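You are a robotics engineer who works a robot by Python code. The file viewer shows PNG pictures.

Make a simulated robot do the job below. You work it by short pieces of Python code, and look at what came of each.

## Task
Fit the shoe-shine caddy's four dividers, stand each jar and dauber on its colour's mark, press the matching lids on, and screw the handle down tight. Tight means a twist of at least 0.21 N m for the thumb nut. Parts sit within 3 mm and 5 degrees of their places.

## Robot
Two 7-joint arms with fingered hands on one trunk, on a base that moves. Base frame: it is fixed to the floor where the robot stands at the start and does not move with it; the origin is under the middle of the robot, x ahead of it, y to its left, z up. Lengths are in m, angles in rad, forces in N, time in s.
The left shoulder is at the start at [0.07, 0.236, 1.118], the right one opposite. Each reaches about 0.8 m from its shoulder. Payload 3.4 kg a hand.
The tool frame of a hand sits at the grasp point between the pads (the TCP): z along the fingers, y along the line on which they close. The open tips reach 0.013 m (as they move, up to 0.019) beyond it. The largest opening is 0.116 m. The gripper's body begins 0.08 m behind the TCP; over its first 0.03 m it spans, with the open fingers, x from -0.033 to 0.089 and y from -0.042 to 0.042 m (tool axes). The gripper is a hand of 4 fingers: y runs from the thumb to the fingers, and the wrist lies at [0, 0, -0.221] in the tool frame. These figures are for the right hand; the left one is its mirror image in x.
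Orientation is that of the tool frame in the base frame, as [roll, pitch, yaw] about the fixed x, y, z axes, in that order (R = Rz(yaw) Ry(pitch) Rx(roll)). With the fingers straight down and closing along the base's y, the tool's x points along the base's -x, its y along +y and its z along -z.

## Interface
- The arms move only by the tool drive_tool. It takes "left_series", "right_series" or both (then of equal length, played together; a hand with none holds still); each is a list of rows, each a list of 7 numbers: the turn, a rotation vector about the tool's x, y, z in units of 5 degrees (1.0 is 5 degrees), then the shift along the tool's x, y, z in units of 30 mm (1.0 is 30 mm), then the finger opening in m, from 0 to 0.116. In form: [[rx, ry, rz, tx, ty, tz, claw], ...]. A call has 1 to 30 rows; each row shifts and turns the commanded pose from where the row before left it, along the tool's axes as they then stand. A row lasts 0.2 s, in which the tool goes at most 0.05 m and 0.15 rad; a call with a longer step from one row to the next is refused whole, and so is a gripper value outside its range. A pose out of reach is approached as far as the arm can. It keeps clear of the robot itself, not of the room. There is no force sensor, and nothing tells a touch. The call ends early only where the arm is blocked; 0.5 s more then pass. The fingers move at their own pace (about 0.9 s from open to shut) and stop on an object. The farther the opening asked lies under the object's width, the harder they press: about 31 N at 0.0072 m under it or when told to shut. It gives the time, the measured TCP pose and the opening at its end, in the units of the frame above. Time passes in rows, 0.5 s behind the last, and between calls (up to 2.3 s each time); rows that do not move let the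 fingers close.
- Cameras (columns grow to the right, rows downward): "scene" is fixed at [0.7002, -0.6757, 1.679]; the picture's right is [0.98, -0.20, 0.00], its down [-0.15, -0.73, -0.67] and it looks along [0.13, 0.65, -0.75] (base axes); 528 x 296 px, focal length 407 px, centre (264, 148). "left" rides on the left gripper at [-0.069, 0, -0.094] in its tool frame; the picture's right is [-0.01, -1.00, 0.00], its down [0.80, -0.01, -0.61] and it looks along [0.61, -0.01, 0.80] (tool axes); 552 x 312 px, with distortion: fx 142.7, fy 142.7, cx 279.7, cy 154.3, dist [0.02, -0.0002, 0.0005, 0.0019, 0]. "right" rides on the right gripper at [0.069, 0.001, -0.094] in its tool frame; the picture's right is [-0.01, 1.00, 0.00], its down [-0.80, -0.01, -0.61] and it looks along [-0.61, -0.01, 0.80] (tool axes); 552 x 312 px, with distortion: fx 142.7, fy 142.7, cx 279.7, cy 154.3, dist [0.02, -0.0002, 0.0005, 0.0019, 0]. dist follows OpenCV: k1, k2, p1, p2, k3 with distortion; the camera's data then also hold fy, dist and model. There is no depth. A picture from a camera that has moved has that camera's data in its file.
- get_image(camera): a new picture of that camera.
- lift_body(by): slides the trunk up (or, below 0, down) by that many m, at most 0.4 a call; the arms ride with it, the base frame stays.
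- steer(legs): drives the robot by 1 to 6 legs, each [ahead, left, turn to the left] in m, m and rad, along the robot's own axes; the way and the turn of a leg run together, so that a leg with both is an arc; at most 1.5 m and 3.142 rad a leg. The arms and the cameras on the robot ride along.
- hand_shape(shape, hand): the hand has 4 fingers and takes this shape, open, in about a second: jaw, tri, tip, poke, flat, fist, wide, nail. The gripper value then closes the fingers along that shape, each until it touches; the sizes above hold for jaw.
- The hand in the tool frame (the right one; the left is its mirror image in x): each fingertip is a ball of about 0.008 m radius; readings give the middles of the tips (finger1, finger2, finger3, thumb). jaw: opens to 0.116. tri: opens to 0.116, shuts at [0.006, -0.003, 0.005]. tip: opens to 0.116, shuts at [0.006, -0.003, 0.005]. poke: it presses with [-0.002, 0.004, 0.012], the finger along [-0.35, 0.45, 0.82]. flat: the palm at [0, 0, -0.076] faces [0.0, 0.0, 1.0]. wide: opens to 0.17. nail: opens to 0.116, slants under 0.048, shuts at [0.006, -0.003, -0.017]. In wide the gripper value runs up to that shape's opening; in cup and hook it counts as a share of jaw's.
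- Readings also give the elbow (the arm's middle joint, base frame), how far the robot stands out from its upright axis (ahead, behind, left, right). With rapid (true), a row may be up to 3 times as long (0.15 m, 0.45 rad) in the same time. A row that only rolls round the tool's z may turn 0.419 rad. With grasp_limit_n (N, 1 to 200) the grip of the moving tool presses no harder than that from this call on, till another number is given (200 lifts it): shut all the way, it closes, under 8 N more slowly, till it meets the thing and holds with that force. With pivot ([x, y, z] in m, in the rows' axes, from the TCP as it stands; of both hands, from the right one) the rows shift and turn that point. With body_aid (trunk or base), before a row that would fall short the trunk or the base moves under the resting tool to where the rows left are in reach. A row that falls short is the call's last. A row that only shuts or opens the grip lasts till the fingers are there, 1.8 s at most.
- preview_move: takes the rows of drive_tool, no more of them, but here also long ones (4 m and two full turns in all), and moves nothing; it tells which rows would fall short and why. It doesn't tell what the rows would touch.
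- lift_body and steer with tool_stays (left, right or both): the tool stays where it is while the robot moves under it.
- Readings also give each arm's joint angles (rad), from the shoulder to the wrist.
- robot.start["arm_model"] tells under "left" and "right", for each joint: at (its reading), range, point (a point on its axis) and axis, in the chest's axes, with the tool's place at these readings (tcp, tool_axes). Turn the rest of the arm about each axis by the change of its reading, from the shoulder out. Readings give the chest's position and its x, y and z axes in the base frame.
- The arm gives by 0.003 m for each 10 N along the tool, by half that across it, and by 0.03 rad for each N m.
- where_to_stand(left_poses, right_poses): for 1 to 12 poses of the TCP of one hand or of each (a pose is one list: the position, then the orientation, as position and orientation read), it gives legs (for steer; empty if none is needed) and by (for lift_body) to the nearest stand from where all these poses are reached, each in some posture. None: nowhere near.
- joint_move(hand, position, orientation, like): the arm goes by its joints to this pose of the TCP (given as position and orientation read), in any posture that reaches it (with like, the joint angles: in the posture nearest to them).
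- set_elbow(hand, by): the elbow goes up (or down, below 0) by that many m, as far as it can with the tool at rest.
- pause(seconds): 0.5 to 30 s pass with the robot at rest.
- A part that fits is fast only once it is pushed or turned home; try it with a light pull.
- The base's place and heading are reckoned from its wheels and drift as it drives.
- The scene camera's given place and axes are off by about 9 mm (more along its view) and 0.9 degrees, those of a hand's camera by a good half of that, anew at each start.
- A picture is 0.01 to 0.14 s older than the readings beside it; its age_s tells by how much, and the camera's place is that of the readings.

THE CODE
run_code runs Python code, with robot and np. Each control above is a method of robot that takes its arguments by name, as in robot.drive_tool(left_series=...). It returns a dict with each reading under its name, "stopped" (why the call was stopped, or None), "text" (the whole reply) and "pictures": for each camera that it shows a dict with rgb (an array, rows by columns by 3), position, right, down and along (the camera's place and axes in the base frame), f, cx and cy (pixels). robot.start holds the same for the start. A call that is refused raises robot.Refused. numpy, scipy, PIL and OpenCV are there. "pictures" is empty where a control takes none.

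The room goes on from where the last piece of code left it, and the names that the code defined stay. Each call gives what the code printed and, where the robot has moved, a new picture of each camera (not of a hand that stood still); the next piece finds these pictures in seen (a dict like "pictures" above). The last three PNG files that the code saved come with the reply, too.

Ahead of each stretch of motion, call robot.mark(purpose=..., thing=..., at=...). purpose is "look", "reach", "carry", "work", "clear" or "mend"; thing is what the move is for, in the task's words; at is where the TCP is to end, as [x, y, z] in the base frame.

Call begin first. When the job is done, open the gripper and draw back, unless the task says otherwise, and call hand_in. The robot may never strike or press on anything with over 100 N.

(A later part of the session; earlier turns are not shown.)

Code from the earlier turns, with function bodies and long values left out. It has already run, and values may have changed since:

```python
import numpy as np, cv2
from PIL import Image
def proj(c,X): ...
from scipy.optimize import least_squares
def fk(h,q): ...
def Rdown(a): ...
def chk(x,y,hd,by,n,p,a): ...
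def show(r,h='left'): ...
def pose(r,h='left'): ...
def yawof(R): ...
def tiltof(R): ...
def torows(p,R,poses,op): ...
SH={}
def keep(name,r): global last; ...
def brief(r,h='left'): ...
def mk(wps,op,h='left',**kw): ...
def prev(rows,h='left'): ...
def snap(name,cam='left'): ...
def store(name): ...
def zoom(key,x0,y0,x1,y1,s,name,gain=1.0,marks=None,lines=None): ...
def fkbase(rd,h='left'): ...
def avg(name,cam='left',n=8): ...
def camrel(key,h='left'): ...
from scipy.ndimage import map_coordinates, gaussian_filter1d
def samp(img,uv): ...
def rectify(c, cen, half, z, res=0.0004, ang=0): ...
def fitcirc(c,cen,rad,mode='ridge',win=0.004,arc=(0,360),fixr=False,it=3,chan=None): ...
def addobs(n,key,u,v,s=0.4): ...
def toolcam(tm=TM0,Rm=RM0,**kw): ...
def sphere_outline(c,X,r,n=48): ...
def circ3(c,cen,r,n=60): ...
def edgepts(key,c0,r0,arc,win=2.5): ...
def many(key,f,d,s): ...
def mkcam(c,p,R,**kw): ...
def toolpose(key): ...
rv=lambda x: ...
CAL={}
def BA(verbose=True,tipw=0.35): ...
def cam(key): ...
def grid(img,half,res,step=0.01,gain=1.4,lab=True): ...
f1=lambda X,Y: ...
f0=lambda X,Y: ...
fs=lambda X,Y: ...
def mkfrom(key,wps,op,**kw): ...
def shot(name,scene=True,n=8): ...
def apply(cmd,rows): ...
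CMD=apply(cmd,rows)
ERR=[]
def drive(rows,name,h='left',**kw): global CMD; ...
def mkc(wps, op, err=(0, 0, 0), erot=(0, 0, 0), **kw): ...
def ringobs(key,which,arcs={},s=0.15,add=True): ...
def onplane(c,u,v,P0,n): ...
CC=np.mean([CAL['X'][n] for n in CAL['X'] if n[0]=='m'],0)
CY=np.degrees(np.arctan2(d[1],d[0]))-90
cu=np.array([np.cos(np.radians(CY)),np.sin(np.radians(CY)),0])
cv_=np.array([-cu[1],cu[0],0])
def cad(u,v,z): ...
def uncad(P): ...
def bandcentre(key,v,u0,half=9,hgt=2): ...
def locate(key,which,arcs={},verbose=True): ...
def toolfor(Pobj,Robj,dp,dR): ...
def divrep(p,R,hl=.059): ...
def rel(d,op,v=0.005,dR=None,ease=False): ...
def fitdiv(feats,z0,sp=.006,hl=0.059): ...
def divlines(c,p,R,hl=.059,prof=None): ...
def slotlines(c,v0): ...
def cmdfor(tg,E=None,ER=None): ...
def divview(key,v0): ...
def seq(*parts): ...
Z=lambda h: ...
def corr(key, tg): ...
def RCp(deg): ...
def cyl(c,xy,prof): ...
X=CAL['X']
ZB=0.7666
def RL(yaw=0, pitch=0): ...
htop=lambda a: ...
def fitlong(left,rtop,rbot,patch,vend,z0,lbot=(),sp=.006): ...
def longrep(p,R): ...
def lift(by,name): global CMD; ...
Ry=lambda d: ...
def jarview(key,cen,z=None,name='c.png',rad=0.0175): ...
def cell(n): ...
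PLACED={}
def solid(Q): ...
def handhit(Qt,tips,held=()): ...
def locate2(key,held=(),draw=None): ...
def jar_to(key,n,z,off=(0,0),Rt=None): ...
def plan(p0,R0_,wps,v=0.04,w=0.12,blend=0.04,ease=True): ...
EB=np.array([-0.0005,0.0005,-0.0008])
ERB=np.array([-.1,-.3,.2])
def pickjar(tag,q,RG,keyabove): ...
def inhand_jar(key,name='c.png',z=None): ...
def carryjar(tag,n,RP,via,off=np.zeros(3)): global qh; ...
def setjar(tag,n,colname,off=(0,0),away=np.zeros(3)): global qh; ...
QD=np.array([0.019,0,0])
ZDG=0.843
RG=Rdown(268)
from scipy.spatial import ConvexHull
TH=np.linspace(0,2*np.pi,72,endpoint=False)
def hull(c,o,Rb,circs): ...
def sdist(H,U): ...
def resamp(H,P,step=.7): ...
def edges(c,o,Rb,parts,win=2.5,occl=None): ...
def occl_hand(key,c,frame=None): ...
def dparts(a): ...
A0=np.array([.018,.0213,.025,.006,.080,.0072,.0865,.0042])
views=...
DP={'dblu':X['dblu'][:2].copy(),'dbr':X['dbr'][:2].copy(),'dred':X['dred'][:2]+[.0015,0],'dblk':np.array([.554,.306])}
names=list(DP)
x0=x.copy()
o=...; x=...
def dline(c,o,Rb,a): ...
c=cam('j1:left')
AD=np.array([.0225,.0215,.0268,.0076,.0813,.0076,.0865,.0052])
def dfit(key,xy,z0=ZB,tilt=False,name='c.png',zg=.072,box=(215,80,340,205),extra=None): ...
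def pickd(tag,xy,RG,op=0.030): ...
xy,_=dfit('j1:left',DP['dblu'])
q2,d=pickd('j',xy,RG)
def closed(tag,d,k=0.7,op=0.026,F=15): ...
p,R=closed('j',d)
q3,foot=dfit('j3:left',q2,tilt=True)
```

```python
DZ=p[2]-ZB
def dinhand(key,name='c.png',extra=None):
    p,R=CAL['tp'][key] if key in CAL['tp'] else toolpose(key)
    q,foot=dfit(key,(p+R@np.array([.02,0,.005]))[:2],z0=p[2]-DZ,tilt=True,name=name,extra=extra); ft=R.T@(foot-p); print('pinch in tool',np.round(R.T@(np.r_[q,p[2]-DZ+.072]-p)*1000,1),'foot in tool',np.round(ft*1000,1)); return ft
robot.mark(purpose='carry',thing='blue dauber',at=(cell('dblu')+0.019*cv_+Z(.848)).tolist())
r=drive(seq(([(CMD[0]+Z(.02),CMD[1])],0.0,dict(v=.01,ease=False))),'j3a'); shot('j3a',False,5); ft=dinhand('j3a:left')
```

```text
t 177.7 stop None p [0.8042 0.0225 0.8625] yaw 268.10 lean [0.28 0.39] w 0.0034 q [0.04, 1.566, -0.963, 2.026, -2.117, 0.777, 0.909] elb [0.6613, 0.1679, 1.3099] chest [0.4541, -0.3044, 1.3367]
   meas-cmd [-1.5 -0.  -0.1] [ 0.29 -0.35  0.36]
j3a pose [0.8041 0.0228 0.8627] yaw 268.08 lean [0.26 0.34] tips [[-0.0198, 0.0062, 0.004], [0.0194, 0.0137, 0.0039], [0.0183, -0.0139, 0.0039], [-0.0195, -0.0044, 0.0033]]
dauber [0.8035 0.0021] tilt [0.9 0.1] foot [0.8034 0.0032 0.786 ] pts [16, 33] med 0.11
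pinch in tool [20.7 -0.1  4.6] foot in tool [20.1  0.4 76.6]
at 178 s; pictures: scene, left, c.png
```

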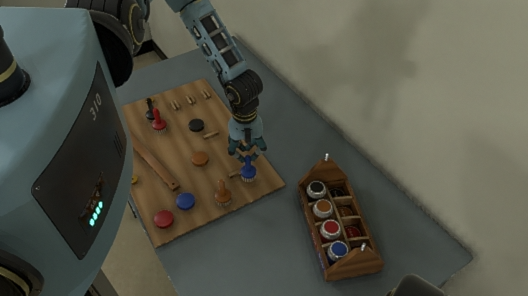

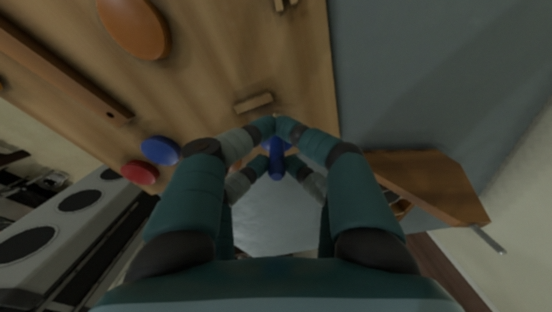

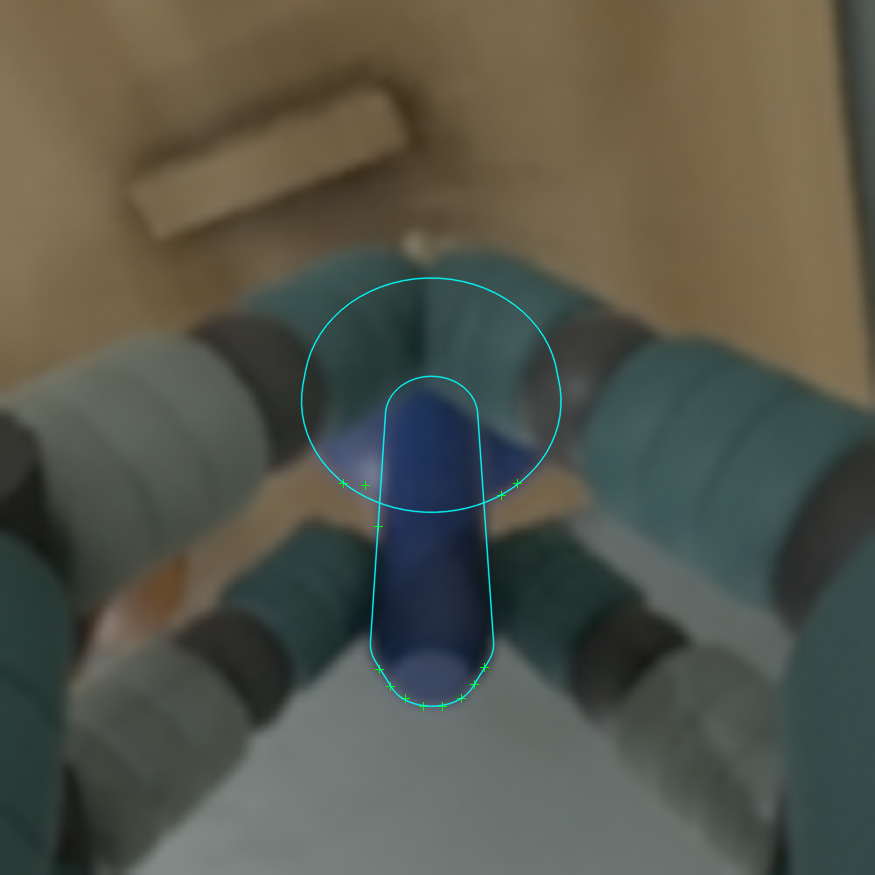

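```python
ZF=0.7710
def carryd(tag,n,RP,via,ft,up=.09,first=False):
    tg=cmdfor((cell(n)+Z(0.819)-RP@ft,RP),np.array([0,0,.002]))
    pre=[([(CMD[0]+Z(.02),CMD[1])],0.0,dict(v=.01,ease=False))] if first else []
    rows=seq(*pre,([(CMD[0]+Z(up),CMD[1])]+via+[(tg[0]+Z(.06),tg[1]),tg],0.0,dict(v=.04,w=.13,blend=.035))); print(len(rows)); r=prev(rows)
    if 'every row' not in r['text']: return
    r=drive(rows,tag+'4'); shot(tag+'4'); return True
HD=[(0.02,0,-.012,.05,.008),(0.02,0,.048,.08,.022)]
if carryd('j','dblu',Rdown(CY+270),[],ft):
    p,R=locate2('j4:left',HD,'a.png'); ft=dinhand('j4:left'); print((p-CMD[0])*1000,'foot-mark',np.round((p+R@ft-cell('dblu'))*1000,1))
```

```text
16
preview: every row is in reach
left fingertips at the last pose, as now bent (base frame): [[1.018, -0.239, 0.891], [1.011, -0.277, 0.891], [1.037, -0.277, 0.891], [1.028, -0.239, 0.892]]
t 181.9 stop None p [ 1.0241 -0.2592  0.8932] yaw 269.76 lean [-0.03 -0.17] w 0.0034 q [0.805, 0.387, -0.949, 1.105, -2.304, 1.463, 0.77] elb [0.7912, -0.0623, 1.1698] chest [0.4555, -0.3052, 1.3372]
   meas-cmd [ 0.  -2.  -0.4] [-0.17 -0.22  0.2 ]
j4 pose [ 1.024  -0.2583  0.8936] yaw 269.69 lean [-0.05 -0.2 ] tips [[-0.0198, 0.0062, 0.004], [0.0194, 0.0137, 0.0039], [0.0183, -0.0139, 0.0039], [-0.0195, -0.0044, 0.0033]]
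locate [0.06 0.5  0.37] [0.01 0.   0.04] pts 128 med 0.13
dauber [ 1.0245 -0.2791] tilt [-0.2 -0.3] foot [ 1.0249 -0.2793  0.8172] pts [13, 32] med 0.12
pinch in tool [21.2 -0.6  4.8] foot in tool [21.2 -1.  76.8]
[ 0.02   -0.6023  0.3224] foot-mark [  1.4  -2.  817.2]
at 182 s; pictures: scene, left, a.png, c.png
```

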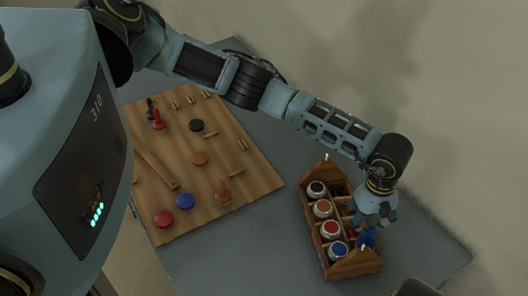

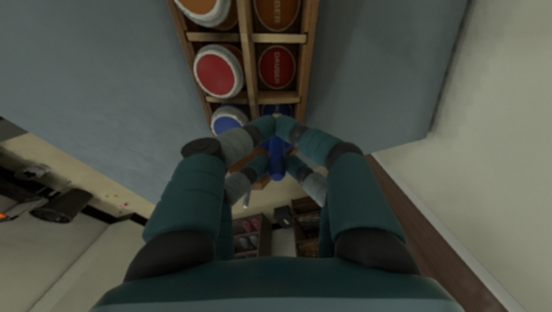

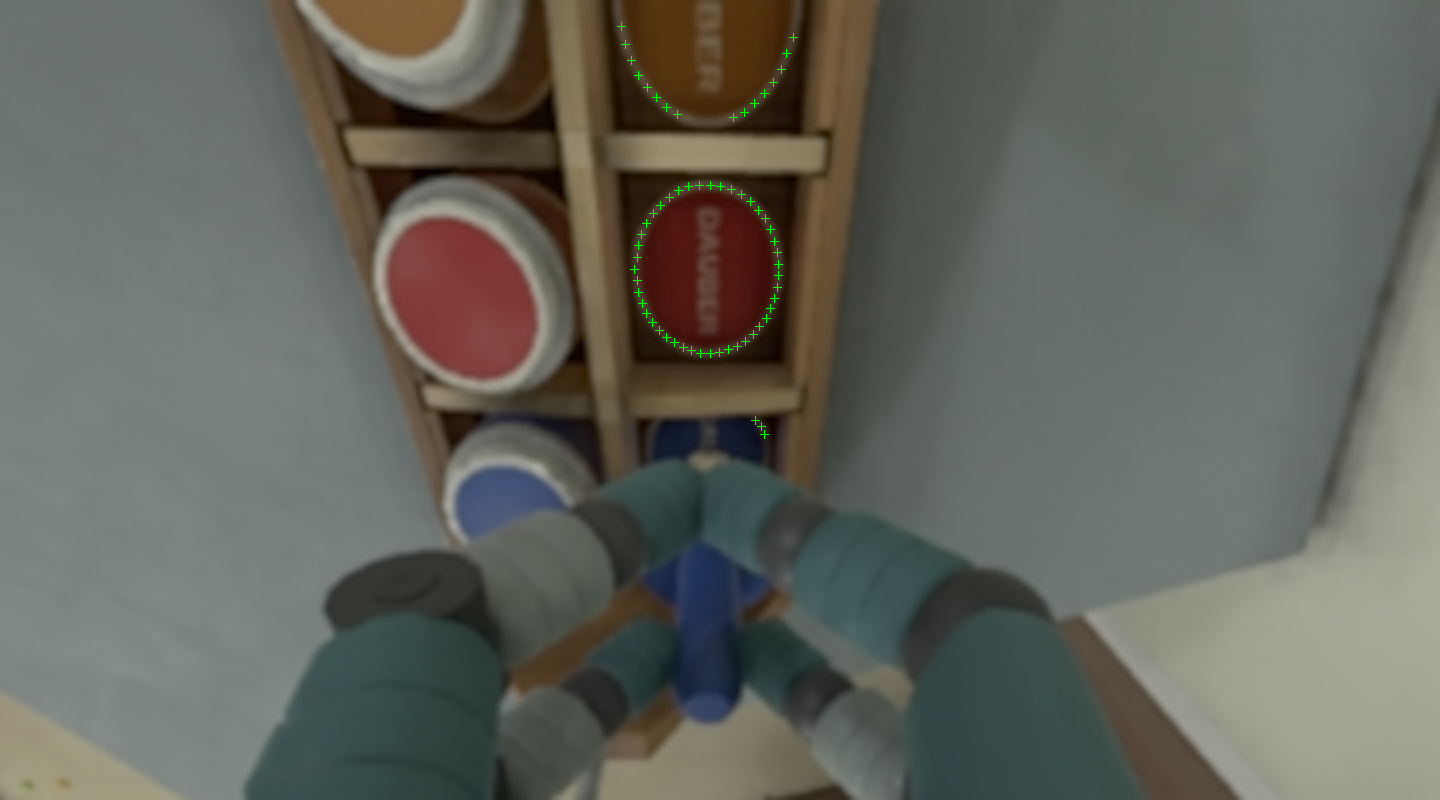

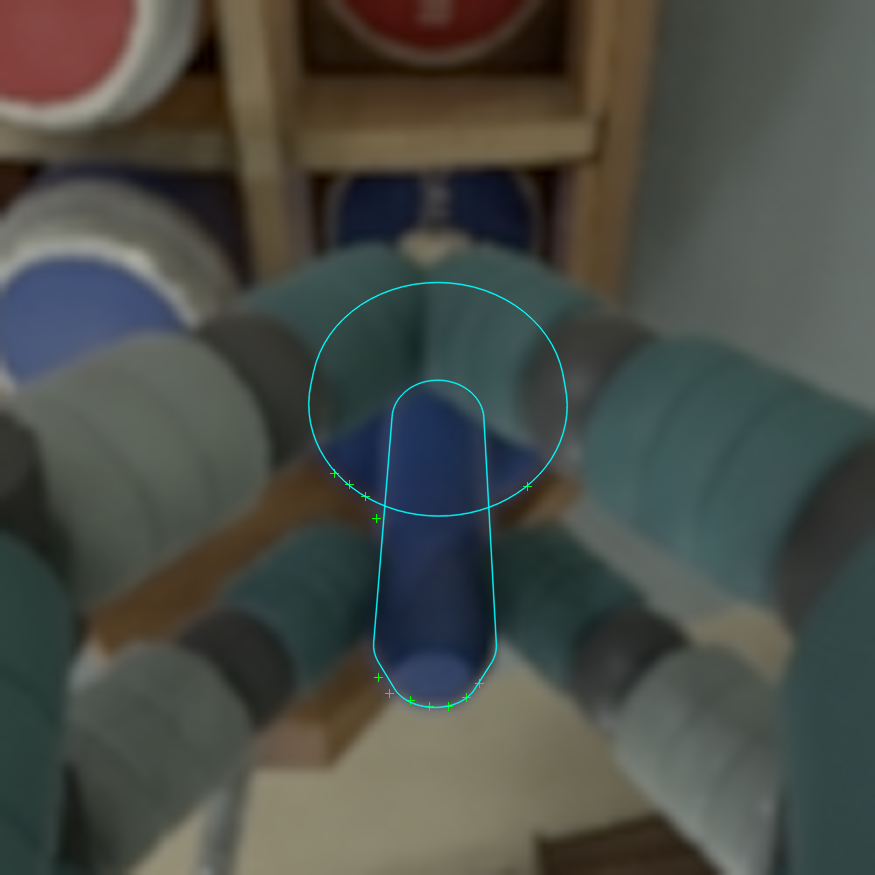

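```python
ft=np.array([.0206,-.0001,.0767]); ED=np.array([.0005,.0006,.0022])
def lowerd(tag,n,ft,h=.004):
    p,R=CAL['tp'][tag+'4:left']; t=cell(n)+Z(ZF+h)-R@ft-ED
    r=drive(seq(([(np.r_[t[:2],CMD[0][2]-.006],CMD[1]),(t,CMD[1])],0.0,dict(v=.012,blend=.002))),tag+'5'); shot(tag+'5',False,5)
lowerd('j','dblu',ft); p,R=locate2('j5:left',HD); f2=dinhand('j5:left'); print((p-CMD[0])*1000,'foot-mark',np.round((p+R@ft-cell('dblu'))*1000,1))
```

```text
t 183.6 stop None p [ 1.025  -0.257   0.8521] yaw 269.53 lean [-0.09 -0.17] w 0.0034 q [0.789, 0.326, -0.976, 0.946, -2.32, 1.344, 0.716] elb [0.7861, -0.0801, 1.1596] chest [0.4555, -0.3052, 1.3372]
   meas-cmd [1.9 0.1 2.7] [-0.17 -0.16 -0.02]
j5 pose [ 1.0246 -0.2565  0.8516] yaw 269.59 lean [ 0.   -0.21] tips [[-0.0198, 0.0062, 0.004], [0.0194, 0.0137, 0.0039], [0.0183, -0.0139, 0.0039], [-0.0195, -0.0044, 0.0033]]
locate [-1.03  0.65  0.23] [0.   0.   0.07] pts 115 med 0.08
dauber [ 1.0241 -0.2783] tilt [0.1 0.5] foot [ 1.0235 -0.2781  0.7751] pts [14, 33] med 0.14
pinch in tool [22.4 -0.6  4.9] foot in tool [22.   0.  76.9]
[0.4967 1.243  2.4104] foot-mark [  0.    0.6 775.2]
at 184 s; pictures: scene, left, c.png
```

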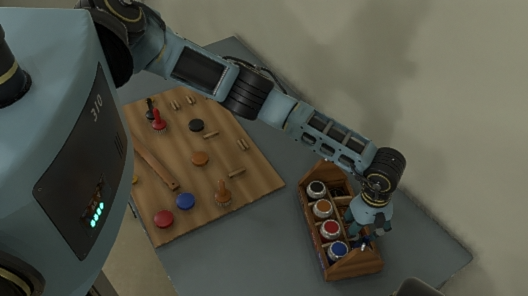

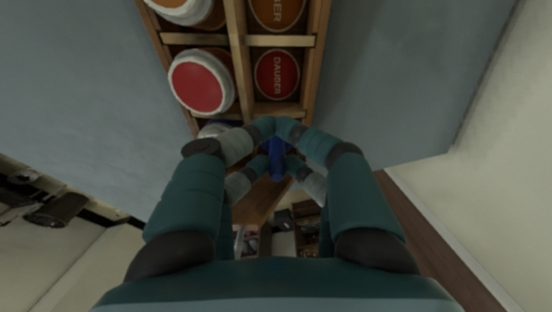

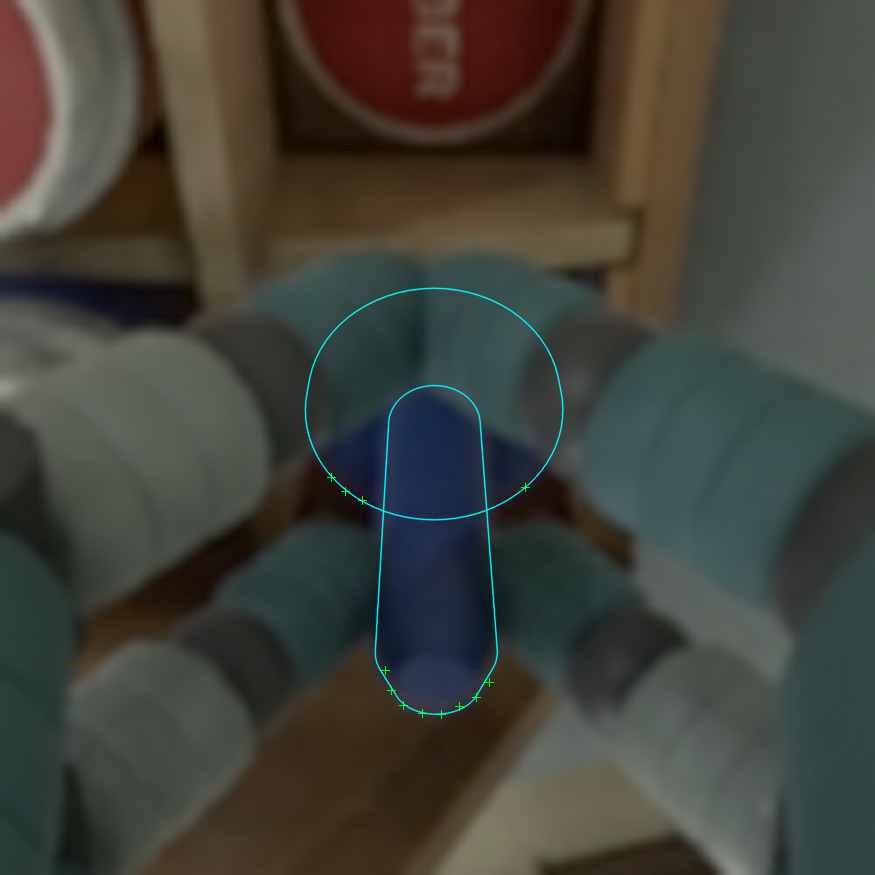

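```python
DS=[(0.77,0.798,0.0215),(0.798,0.858,0.008)]
def inside(c,W):
    tt=np.linspace(0.0,.9,140)[None,:,None]; S=W[:,None]+(c['position']-W)[:,None]*tt; q=S-CC; return solid(np.stack([q@cu,q@cv_,S[...,2]],-1))[:,1:].any(1)
def released(tag,n,colname,dz,dxy=(0,0),op=0.032,up=.05):
    r=drive(seq(([(CMD[0]+np.r_[dxy,dz],CMD[1])],0.0,dict(v=.0025,ease=False))),tag+'6')
    robot.mark(purpose='clear',thing=colname+' dauber',at=(CMD[0]+Z(up)).tolist())
    r=drive(seq(('grip',op),([(CMD[0]+Z(up),CMD[1])],op,dict(v=.018,ease=False))),tag+'7'); shot(tag+'7',True,6)
released('j','dblu','blue',-.0047,(0,.0004))
p,R=locate2('j7:left',[]); q,foot=dfit('j7:left',cell('dblu')[:2],z0=ZF,extra=inside); print('off',(q-cell('dblu')[:2])*1000); PLACED['dblu']=DS
```

```text
t 184.5 stop None p [ 1.0217 -0.2548  0.8465] yaw 269.64 lean [ 0.03 -0.29] w 0.0034 q [0.784, 0.319, -0.979, 0.93, -2.321, 1.33, 0.712] elb [0.788, -0.077, 1.1597] chest [0.4554, -0.3051, 1.3372]
   meas-cmd [-1.4  1.9  1.8] [-0.29 -0.28  0.09]
t 186.5 stop None p [ 1.0226 -0.2597  0.8943] yaw 269.59 lean [ 0.09 -0.17] w 0.031 q [0.808, 0.398, -0.96, 1.121, -2.293, 1.464, 0.78] elb [0.7941, -0.0595, 1.167] chest [0.4554, -0.3051, 1.3372]
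   meas-cmd [-0.5 -3.  -0.4] [-0.17 -0.34  0.03]
j7 pose [ 1.0229 -0.2584  0.8953] yaw 269.59 lean [ 0.14 -0.15] tips [[-0.0194, 0.0238, 0.0037], [0.0195, 0.0242, 0.0055], [0.0189, -0.0245, 0.0053], [-0.019, -0.0245, 0.0047]]
locate [0.05 0.87 0.39] [0.01 0.   0.04] pts 125 med 0.13
dauber [ 1.0229 -0.2758] tilt [0. 0.] foot [ 1.0229 -0.2758  0.771 ] pts [87, 49] med 0.35
off [-0.6778  1.5559]
at 186 s; pictures: scene, left, c.png
```

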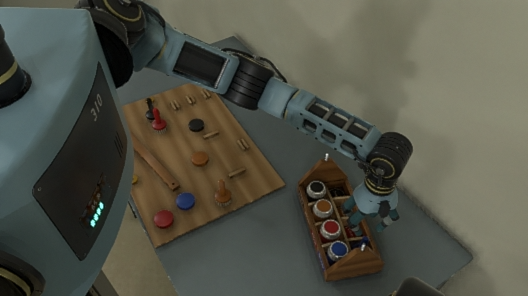

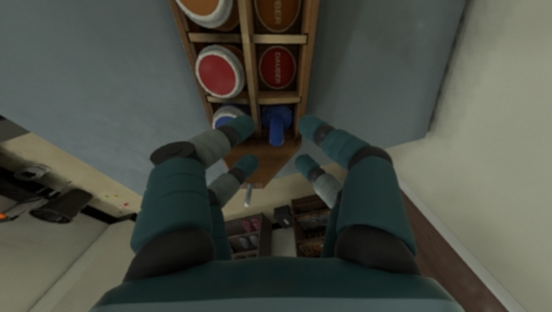

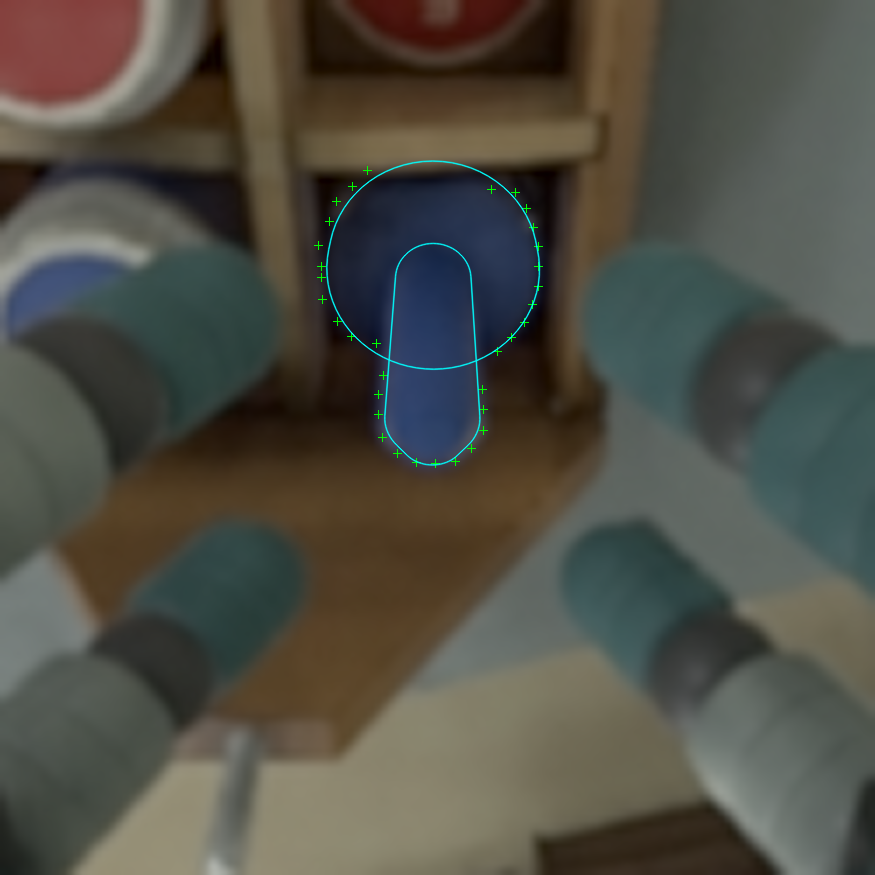

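```python
def god(tag,nm,RG,via,colname,up=.06,op=0.032,h=.042):
    xy=DP[nm]; g=np.r_[xy,ZDG]-RG@QD; G=cmdfor((g+Z(h),RG),EB,ERB)
    rows=seq(([(CMD[0]+Z(up),CMD[1])]+via+[(G[0]+Z(.05),G[1]),G],op,dict(v=.044,w=.135,blend=.045))); print(len(rows)); r=prev(rows)
    if 'every row' not in r['text']: return
    robot.mark(purpose='reach',thing=colname+' dauber',at=g.tolist())
    r=drive(rows,tag+'1'); shot(tag+'1'); return dfit(tag+'1:left',xy)[0]
RG=Rdown(255)
xy=god('k','dblk',RG,[(np.array([0.80,0.03,0.955]),Rdown(265)),(np.array([0.64,0.25,0.955]),Rdown(258))],'black')
```

```text
23
preview: every row is in reach
left fingertips at the last pose, as now bent (base frame): [[0.538, 0.346, 0.88], [0.528, 0.309, 0.88], [0.574, 0.297, 0.88], [0.584, 0.333, 0.88]]
t 192.2 stop None p [0.5557 0.322  0.8826] yaw 255.21 lean [0.13 0.14] w 0.0311 q [1.237, 2.194, -2.487, 1.433, -0.859, 0.499, -1.314] elb [0.4904, 0.1687, 1.3616] chest [0.454, -0.3042, 1.335]
   meas-cmd [-2.3 -1.4 -3.2] [ 0.04 -0.43  0.41]
k1 pose [0.5567 0.322  0.8832] yaw 255.15 lean [0.11 0.12] tips [[-0.0194, 0.0238, 0.0037], [0.0195, 0.0242, 0.0055], [0.0186, -0.024, 0.004], [-0.019, -0.0245, 0.0047]]
dauber [0.5537 0.3066] tilt [0. 0.] foot [0.5537 0.3066 0.7666] pts [107, 52] med 0.2
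at 192 s; pictures: scene, left, c.png
```

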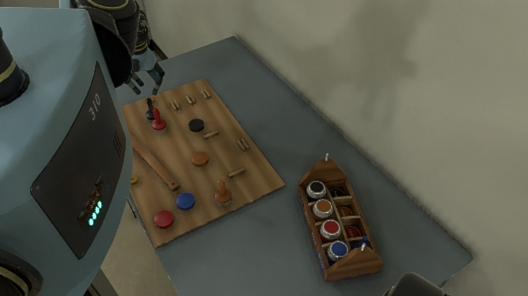

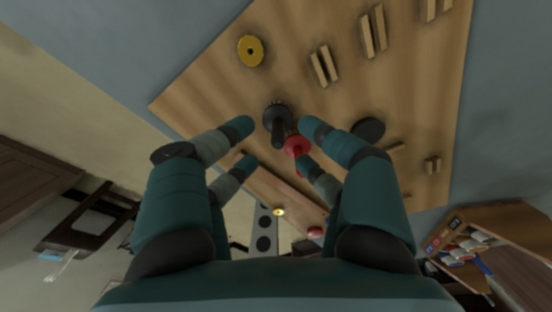

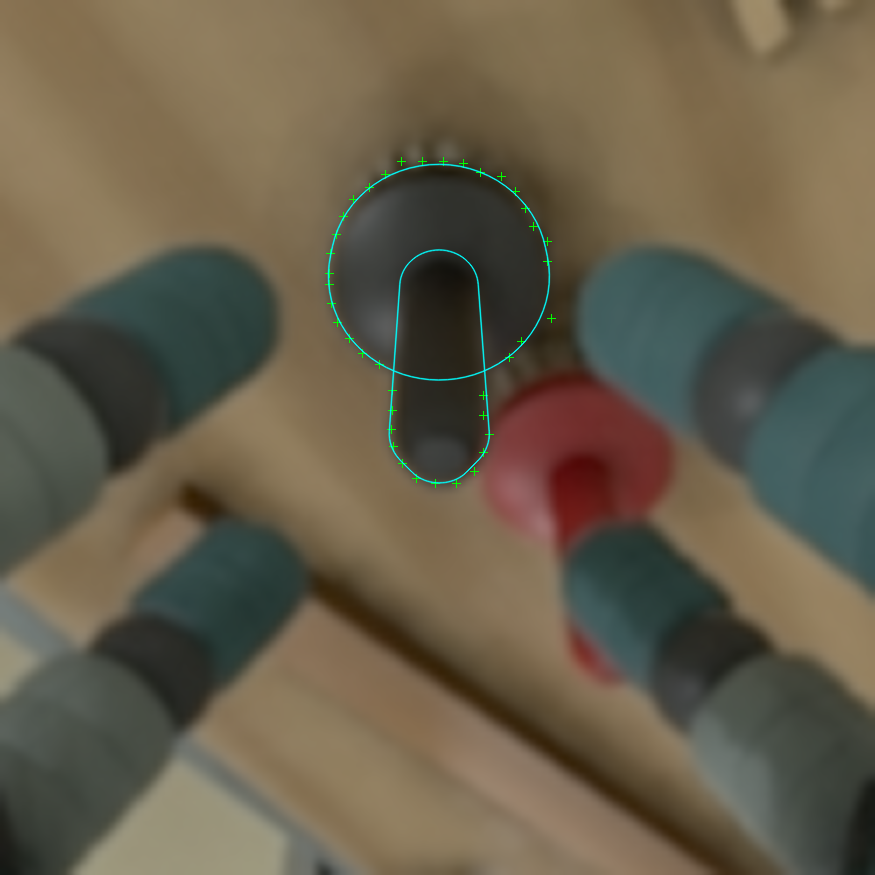

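```python
for nm,pp,e,er in ERR:
    if nm in('b2','c2','d2','e2','f2','g2','h2','i2','j2','f1','g1','h1','i1','j1'): print(nm,np.round(pp,3),np.round(e*1000,1))
def pickd(tag,xy,RG,op=0.029,E=np.array([0.,0.,.0008]),k=0.3):
    p,R=toolpose(tag+'1:left'); e=p-CMD[0]; g=np.r_[xy,ZDG]-RG@QD
    G=(g-(k*e+(1-k)*E),RG@R.T@CMD[1])
    r=drive(seq(([G],op,dict(v=.016))),tag+'2'); p,R=shot(tag+'2',False,4); q2,_=dfit(tag+'2:left',xy,name='b.png'); d=R.T@(np.r_[q2,ZDG]-p)-QD; print('handle-pinch (tool)',np.round(d*1000,1))
    return q2,d
q2,d=pickd('k',xy,RG)
```

```text
b2 [ 0.996 -0.187  0.833] [0.7 0.  0.9]
c2 [0.674 0.367 0.794] [ 0.4  0.7 -2.8]
d2 [0.624 0.351 0.793] [-0.9  2.4 -2.1]
e2 [0.792 0.19  0.793] [-1.1  1.7  0.1]
f1 [0.725 0.018 0.875] [ 1.6 -2.3 -0.5]
f2 [0.721 0.021 0.825] [-0.5 -0.4 -1.2]
g1 [0.609 0.196 0.876] [-0.9  0.7 -2.3]
g2 [0.608 0.194 0.825] [-1.5 -0.3 -2.3]
h1 [0.49  0.321 0.898] [-1.9 -0.4 -3.2]
h2 [0.491 0.32  0.826] [-2.  -2.7 -1. ]
i1 [0.77  0.079 0.878] [-0.7 -1.6 -0.3]
i2 [0.768 0.082 0.827] [-1.4  0.1  1.3]
j1 [0.805 0.019 0.884] [-1.1 -2.6 -1.9]
j2 [0.808 0.023 0.845] [ 1.2 -0.7  0.8]
t 193.7 stop None p [0.5563 0.3241 0.8412] yaw 255.21 lean [0.1  0.03] w 0.0291 q [1.686, 2.347, -2.564, 1.271, -1.321, 0.682, -1.169] elb [0.4595, 0.1486, 1.297] chest [0.4542, -0.3036, 1.339]
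   meas-cmd [-2.7 -1.2 -2. ] [ 0.05 -0.51  0.55]
k2 pose [0.5566 0.3237 0.8415] yaw 255.17 lean [ 0.   -0.03] tips [[-0.0192, 0.0219, 0.0042], [0.019, 0.0224, 0.0039], [0.0191, -0.0227, 0.0042], [-0.0192, -0.022, 0.0056]]
dauber [0.5538 0.3058] tilt [0. 0.] foot [0.5538 0.3058 0.7666] pts [88, 93] med 0.2
handle-pinch (tool) [-1.  -1.8 -1.5]
at 194 s; pictures: scene, left, b.png
```

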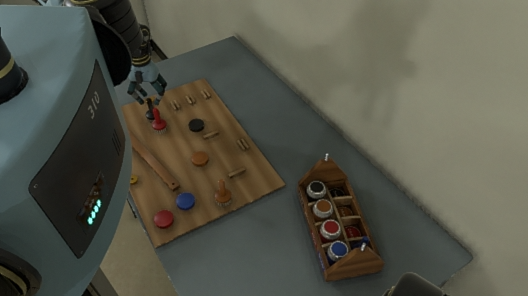

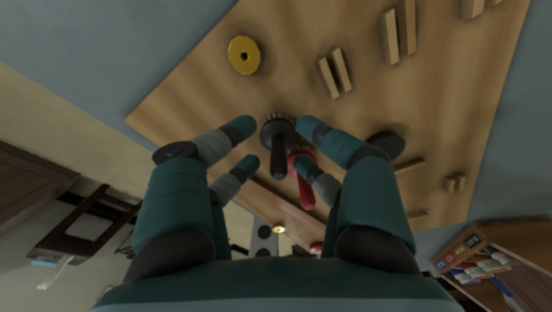

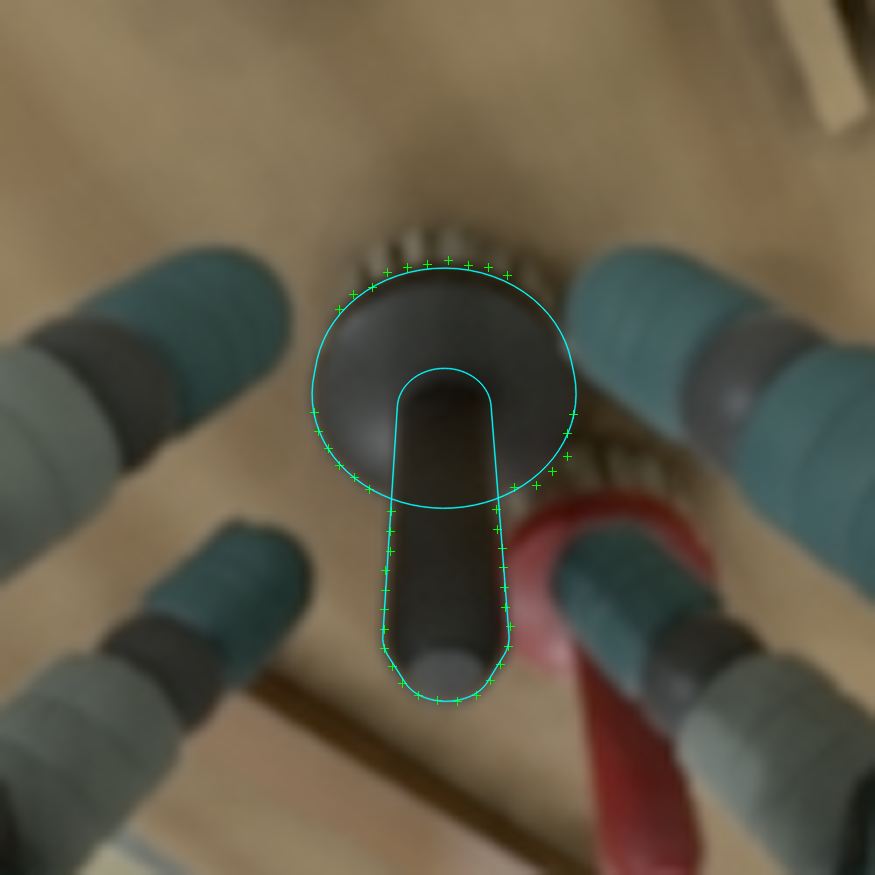

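```python
OPD=0.007
def closed(tag,d,k=0.7,op=0.026,F=10):
    global DZ
    parts=[([(CMD[0]+CMD[1]@(k*d*[1,1,0]),CMD[1])],op)] if np.linalg.norm(d[:2])>0.0013 else []
    r=drive(seq(*parts,('grip',OPD)),tag+'3',grasp_limit_n=F); p,R=shot(tag+'3',False,6); DZ=p[2]-ZB; return dinhand(tag+'3:left')
ft=closed('k',d)
```

```text
t 199.0 stop None p [0.5557 0.3229 0.8431] yaw 254.98 lean [ 0.03 -0.01] w 0.0136 q [1.679, 2.346, -2.559, 1.276, -1.319, 0.682, -1.166] elb [0.4567, 0.151, 1.2994] chest [0.4543, -0.3035, 1.339]
   meas-cmd [-4.7 -2.8 -0.1] [ 0.01 -0.44  0.32]
k3 pose [0.5567 0.3238 0.8432] yaw 254.95 lean [-0.01 -0.03] tips [[-0.0196, 0.0052, -0.0005], [0.0193, 0.013, 0.0025], [0.0188, -0.0133, 0.003], [-0.0192, -0.0081, 0.0019]]
dauber [0.5523 0.3041] tilt [-0.1 -1.1] foot [0.5536 0.304  0.7666] pts [12, 30] med 0.13
pinch in tool [20.1 -0.8  4.6] foot in tool [19.8 -2.2 76.6]
at 201 s; pictures: scene, left, c.png
```

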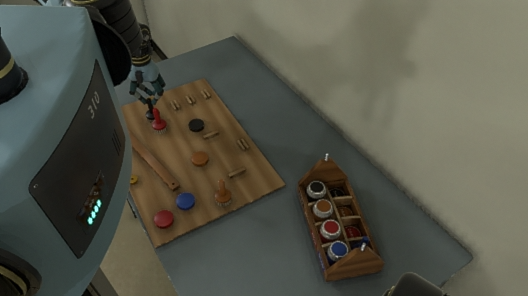

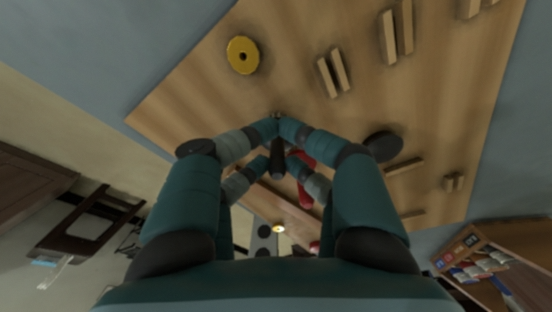

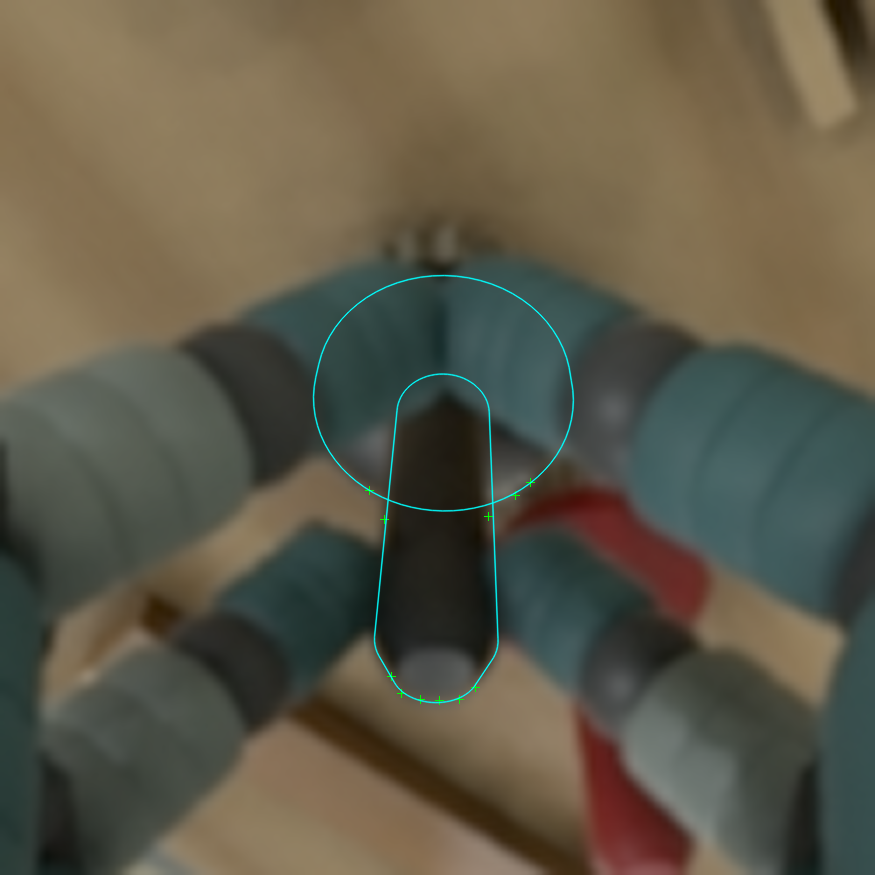

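```python
robot.mark(purpose='carry',thing='black dauber',at=(cell('dblk')-0.019*cv_+Z(.848)).tolist())
r=drive(seq(([(CMD[0]+Z(.02),CMD[1])],OPD,dict(v=.01,ease=False))),'k3a'); shot('k3a',False,5); ft=dinhand('k3a:left')
```

```text
t 202.3 stop None p [0.5561 0.324  0.8628] yaw 255.09 lean [0.06 0.1 ] w 0.0135 q [1.588, 2.361, -2.487, 1.342, -1.309, 0.695, -1.152] elb [0.4516, 0.1504, 1.3149] chest [0.4543, -0.3035, 1.339]
   meas-cmd [-4.3 -1.7 -0.4] [ 0.12 -0.47  0.44]
k3a pose [0.5566 0.3247 0.8628] yaw 255.06 lean [0.04 0.03] tips [[-0.0196, 0.0052, -0.0005], [0.0193, 0.013, 0.0025], [0.0188, -0.0133, 0.003], [-0.0192, -0.0081, 0.0019]]
dauber [0.5523 0.3045] tilt [2.7 0.4] foot [0.5518 0.3079 0.7862] pts [8, 36] med 0.14
pinch in tool [20.6 -1.   4.6] foot in tool [17.5  0.4 76.5]
at 204 s; pictures: scene, left, c.png
```

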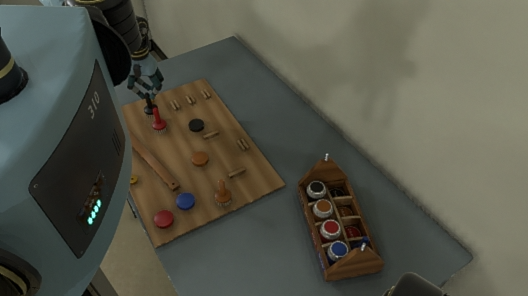

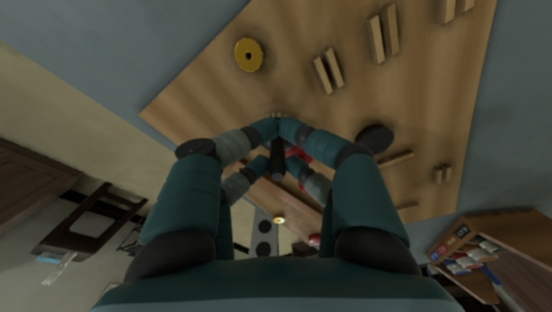

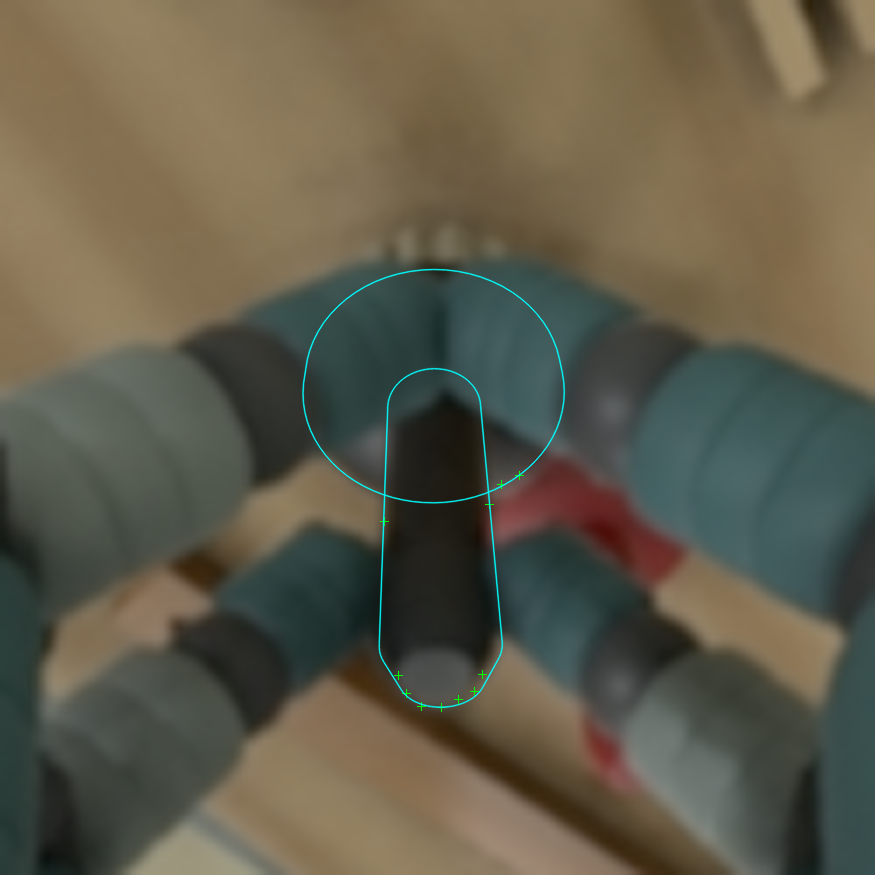

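```python
ft=np.array([.019,-.002,.0766])
def carryd(tag,n,RP,via,ft,up=.09,first=False,v=.042,upR=None):
    tg=cmdfor((cell(n)+Z(0.820)-RP@ft,RP),np.array([0,0,.001]))
    pre=[([(CMD[0]+Z(.02),CMD[1])],OPD,dict(v=.01,ease=False))] if first else []
    rows=seq(*pre,([(CMD[0]+Z(up),CMD[1] if upR is None else upR)]+via+[(tg[0]+Z(.06),tg[1]),tg],OPD,dict(v=v,w=.14,blend=.03))); print(len(rows)); r=prev(rows)
    if 'every row' not in r['text']: return
    r=drive(rows,tag+'4'); shot(tag+'4'); return True
def cmpin(k1,k2,name='b.png'):
    a=zoom(k1,250,105,310,190,9,name,1.5); b=zoom(k2,250,105,310,190,9,name,1.5); Image.fromarray(np.hstack([a,b])).save(name)
if carryd('k','dblk',Rdown(CY+90),[(np.array([0.65,0.24,0.96]),Rdown(226)),(np.array([0.90,-0.125,0.96]),Rdown(125))],ft,up=.095):
    p,R=locate2('k4:left',HD,'a.png'); f2=dinhand('k4:left'); cmpin('k3a:left','k4:left'); print((p-CMD[0])*1000,'foot-mark',np.round((p+R@ft-cell('dblk'))*1000,1))
```

```text
28
preview: every row is in reach
left fingertips at the last pose, as now bent (base frame): [[1.031, -0.136, 0.898], [1.039, -0.098, 0.895], [1.012, -0.098, 0.895], [1.018, -0.136, 0.896]]
t 212.8 stop None p [ 1.0244 -0.1171  0.8976] yaw 89.90 lean [-0.09 -0.11] w 0.0132 q [1.031, 0.855, -1.443, 1.299, -1.843, 1.204, -2.424] elb [0.7895, 0.0436, 1.2376] chest [0.4556, -0.3043, 1.336]
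   meas-cmd [-1.9  0.2  2. ] [-0.11 -0.16  0.34]
k4 pose [ 1.0255 -0.1168  0.8982] yaw 89.92 lean [-0.1  -0.04] tips [[-0.0196, 0.0052, -0.0005], [0.0193, 0.013, 0.0025], [0.0188, -0.0133, 0.003], [-0.0192, -0.0081, 0.0019]]
locate [-0.33 -0.03  0.49] [-0.01  0.    0.02] pts 135 med 0.11
dauber [ 1.025 -0.096] tilt [ 0.9 -2.3] foot [ 1.0279 -0.0949  0.8221] pts [12, 27] med 0.09
pinch in tool [20.8 -0.1  4.6] foot in tool [22.   2.8 76.5]
[-1.1239  0.4613  3.1072] foot-mark [ -1.3   0.4 822.1]
at 216 s; pictures: scene, left, a.png, c.png, b.png
```

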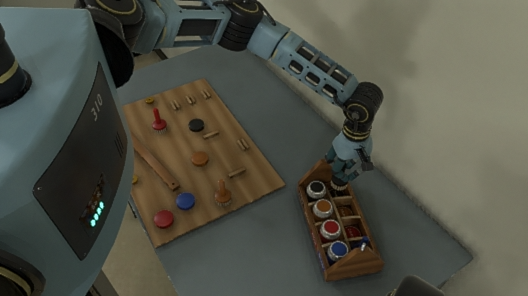

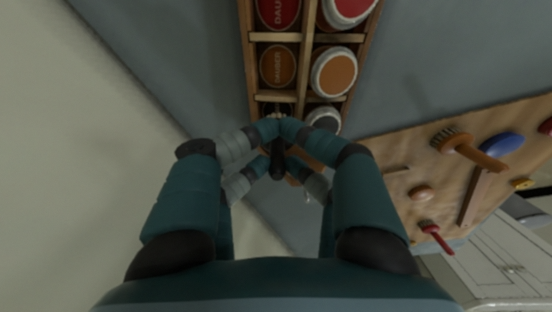

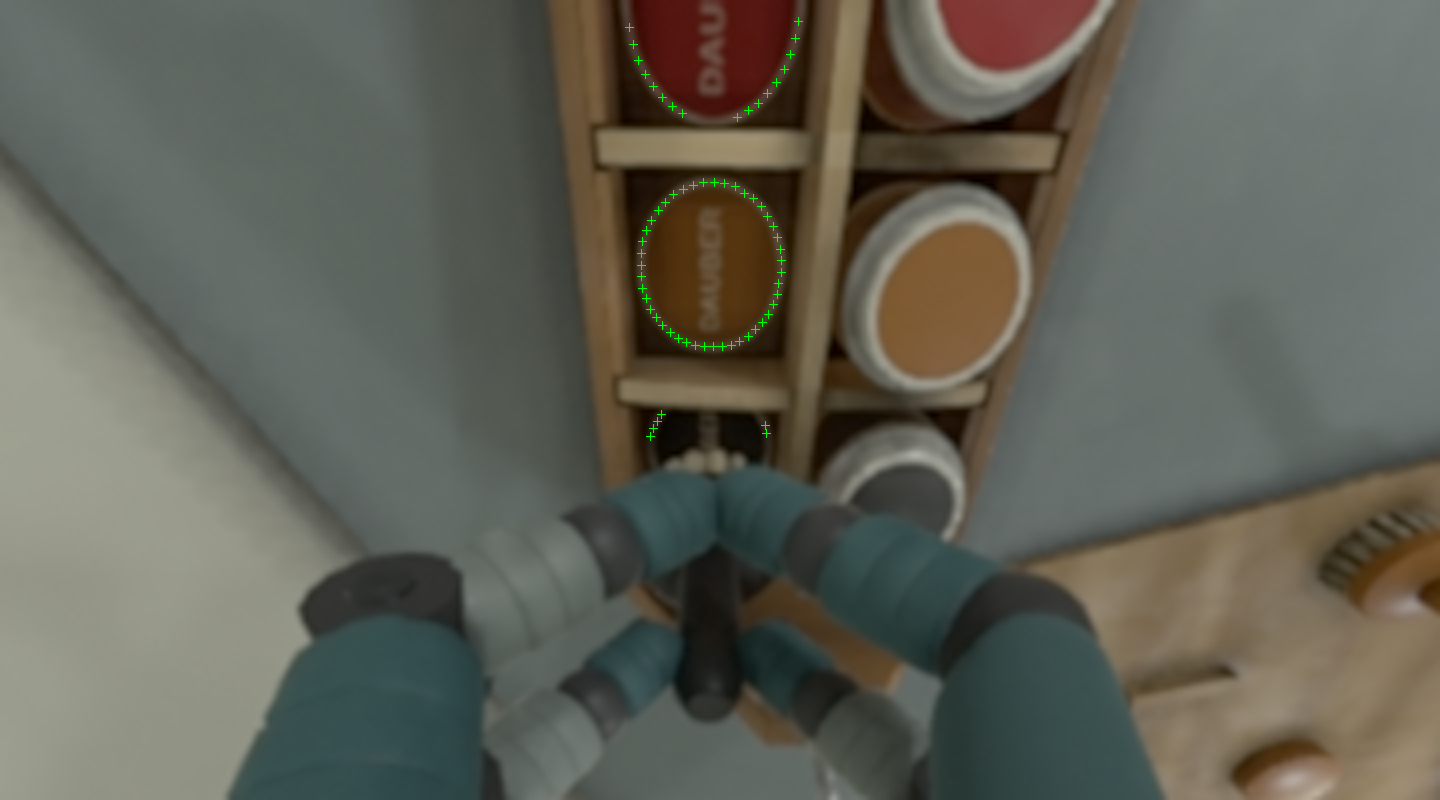

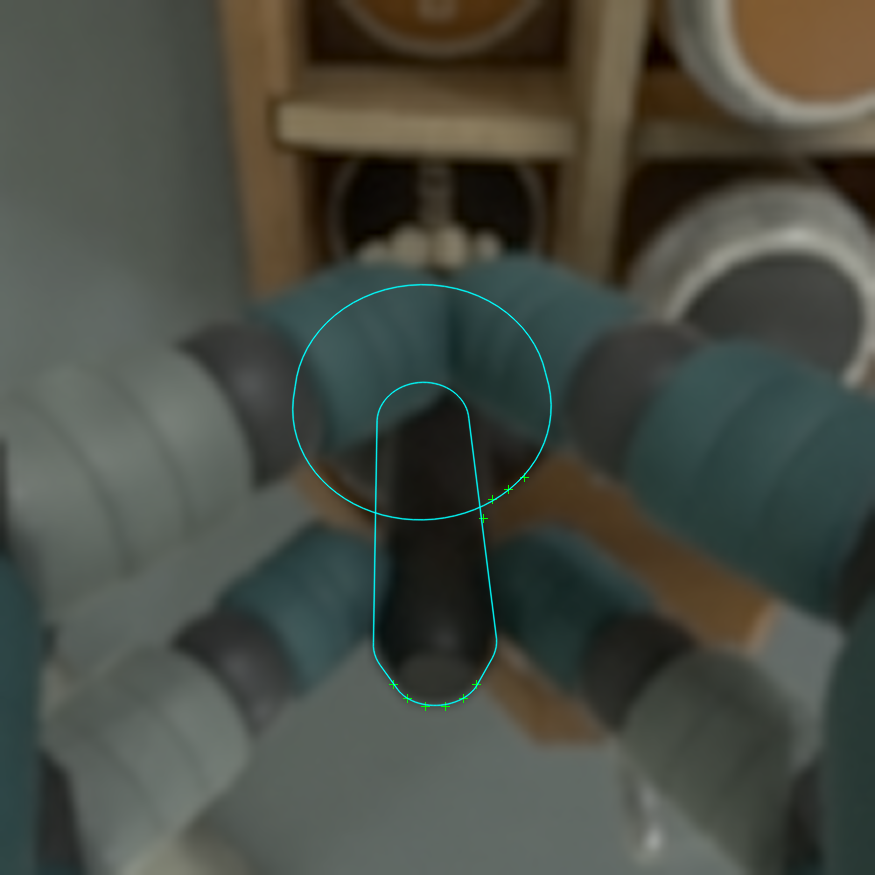

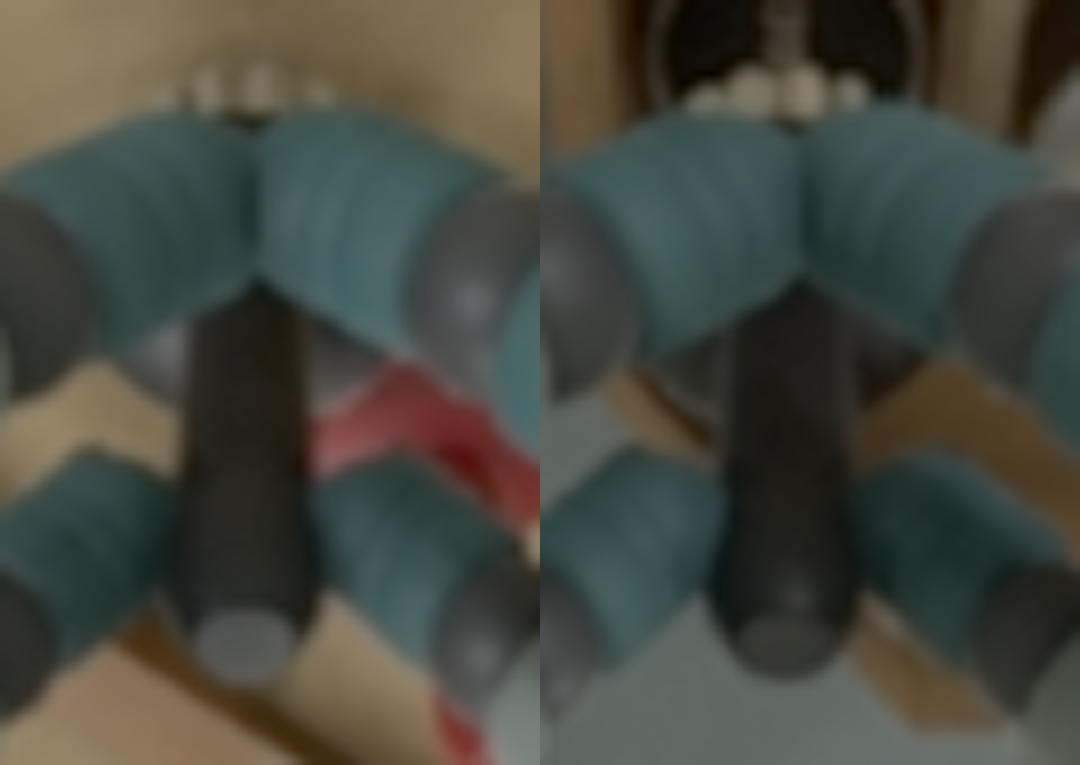

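```python
def lowerd(tag,n,ft,h=.003,ED=np.array([0,.0005,.0024])):
    p,R=CAL['tp'][tag+'4:left']; t=cell(n)+Z(ZF+h)-R@ft-ED
    r=drive(seq(([(np.r_[t[:2],CMD[0][2]-.006],CMD[1]),(t,CMD[1])],OPD,dict(v=.012,blend=.002))),tag+'5'); shot(tag+'5',False,5)
    p,R=locate2(tag+'5:left',HD); cmpin(tag+'3:left',tag+'5:left'); d=p+R@ft-cell(n); print((p-CMD[0])*1000,'foot-mark',np.round(d*1000,1)); return d
d=lowerd('k','dblk',ft)
```

```text
t 219.8 stop None p [ 1.0269 -0.118   0.8503] yaw 89.84 lean [-0.09 -0.11] w 0.0132 q [0.967, 0.756, -1.459, 1.127, -1.848, 1.108, -2.485] elb [0.7969, 0.0263, 1.2129] chest [0.4556, -0.3044, 1.336]
   meas-cmd [ 0.4 -0.3  2.1] [-0.11 -0.16  0.29]
k5 pose [ 1.0274 -0.1176  0.8504] yaw 89.88 lean [-0.1  -0.08] tips [[-0.0196, 0.0052, -0.0005], [0.0193, 0.013, 0.0025], [0.0188, -0.0133, 0.003], [-0.0192, -0.0081, 0.0019]]
locate [-1.24  0.65  0.18] [-0.    0.    0.06] pts 113 med 0.08
[-0.369   0.7473  2.3873] foot-mark [ -0.4   0.2 774. ]
at 221 s; pictures: scene, left, b.png
```

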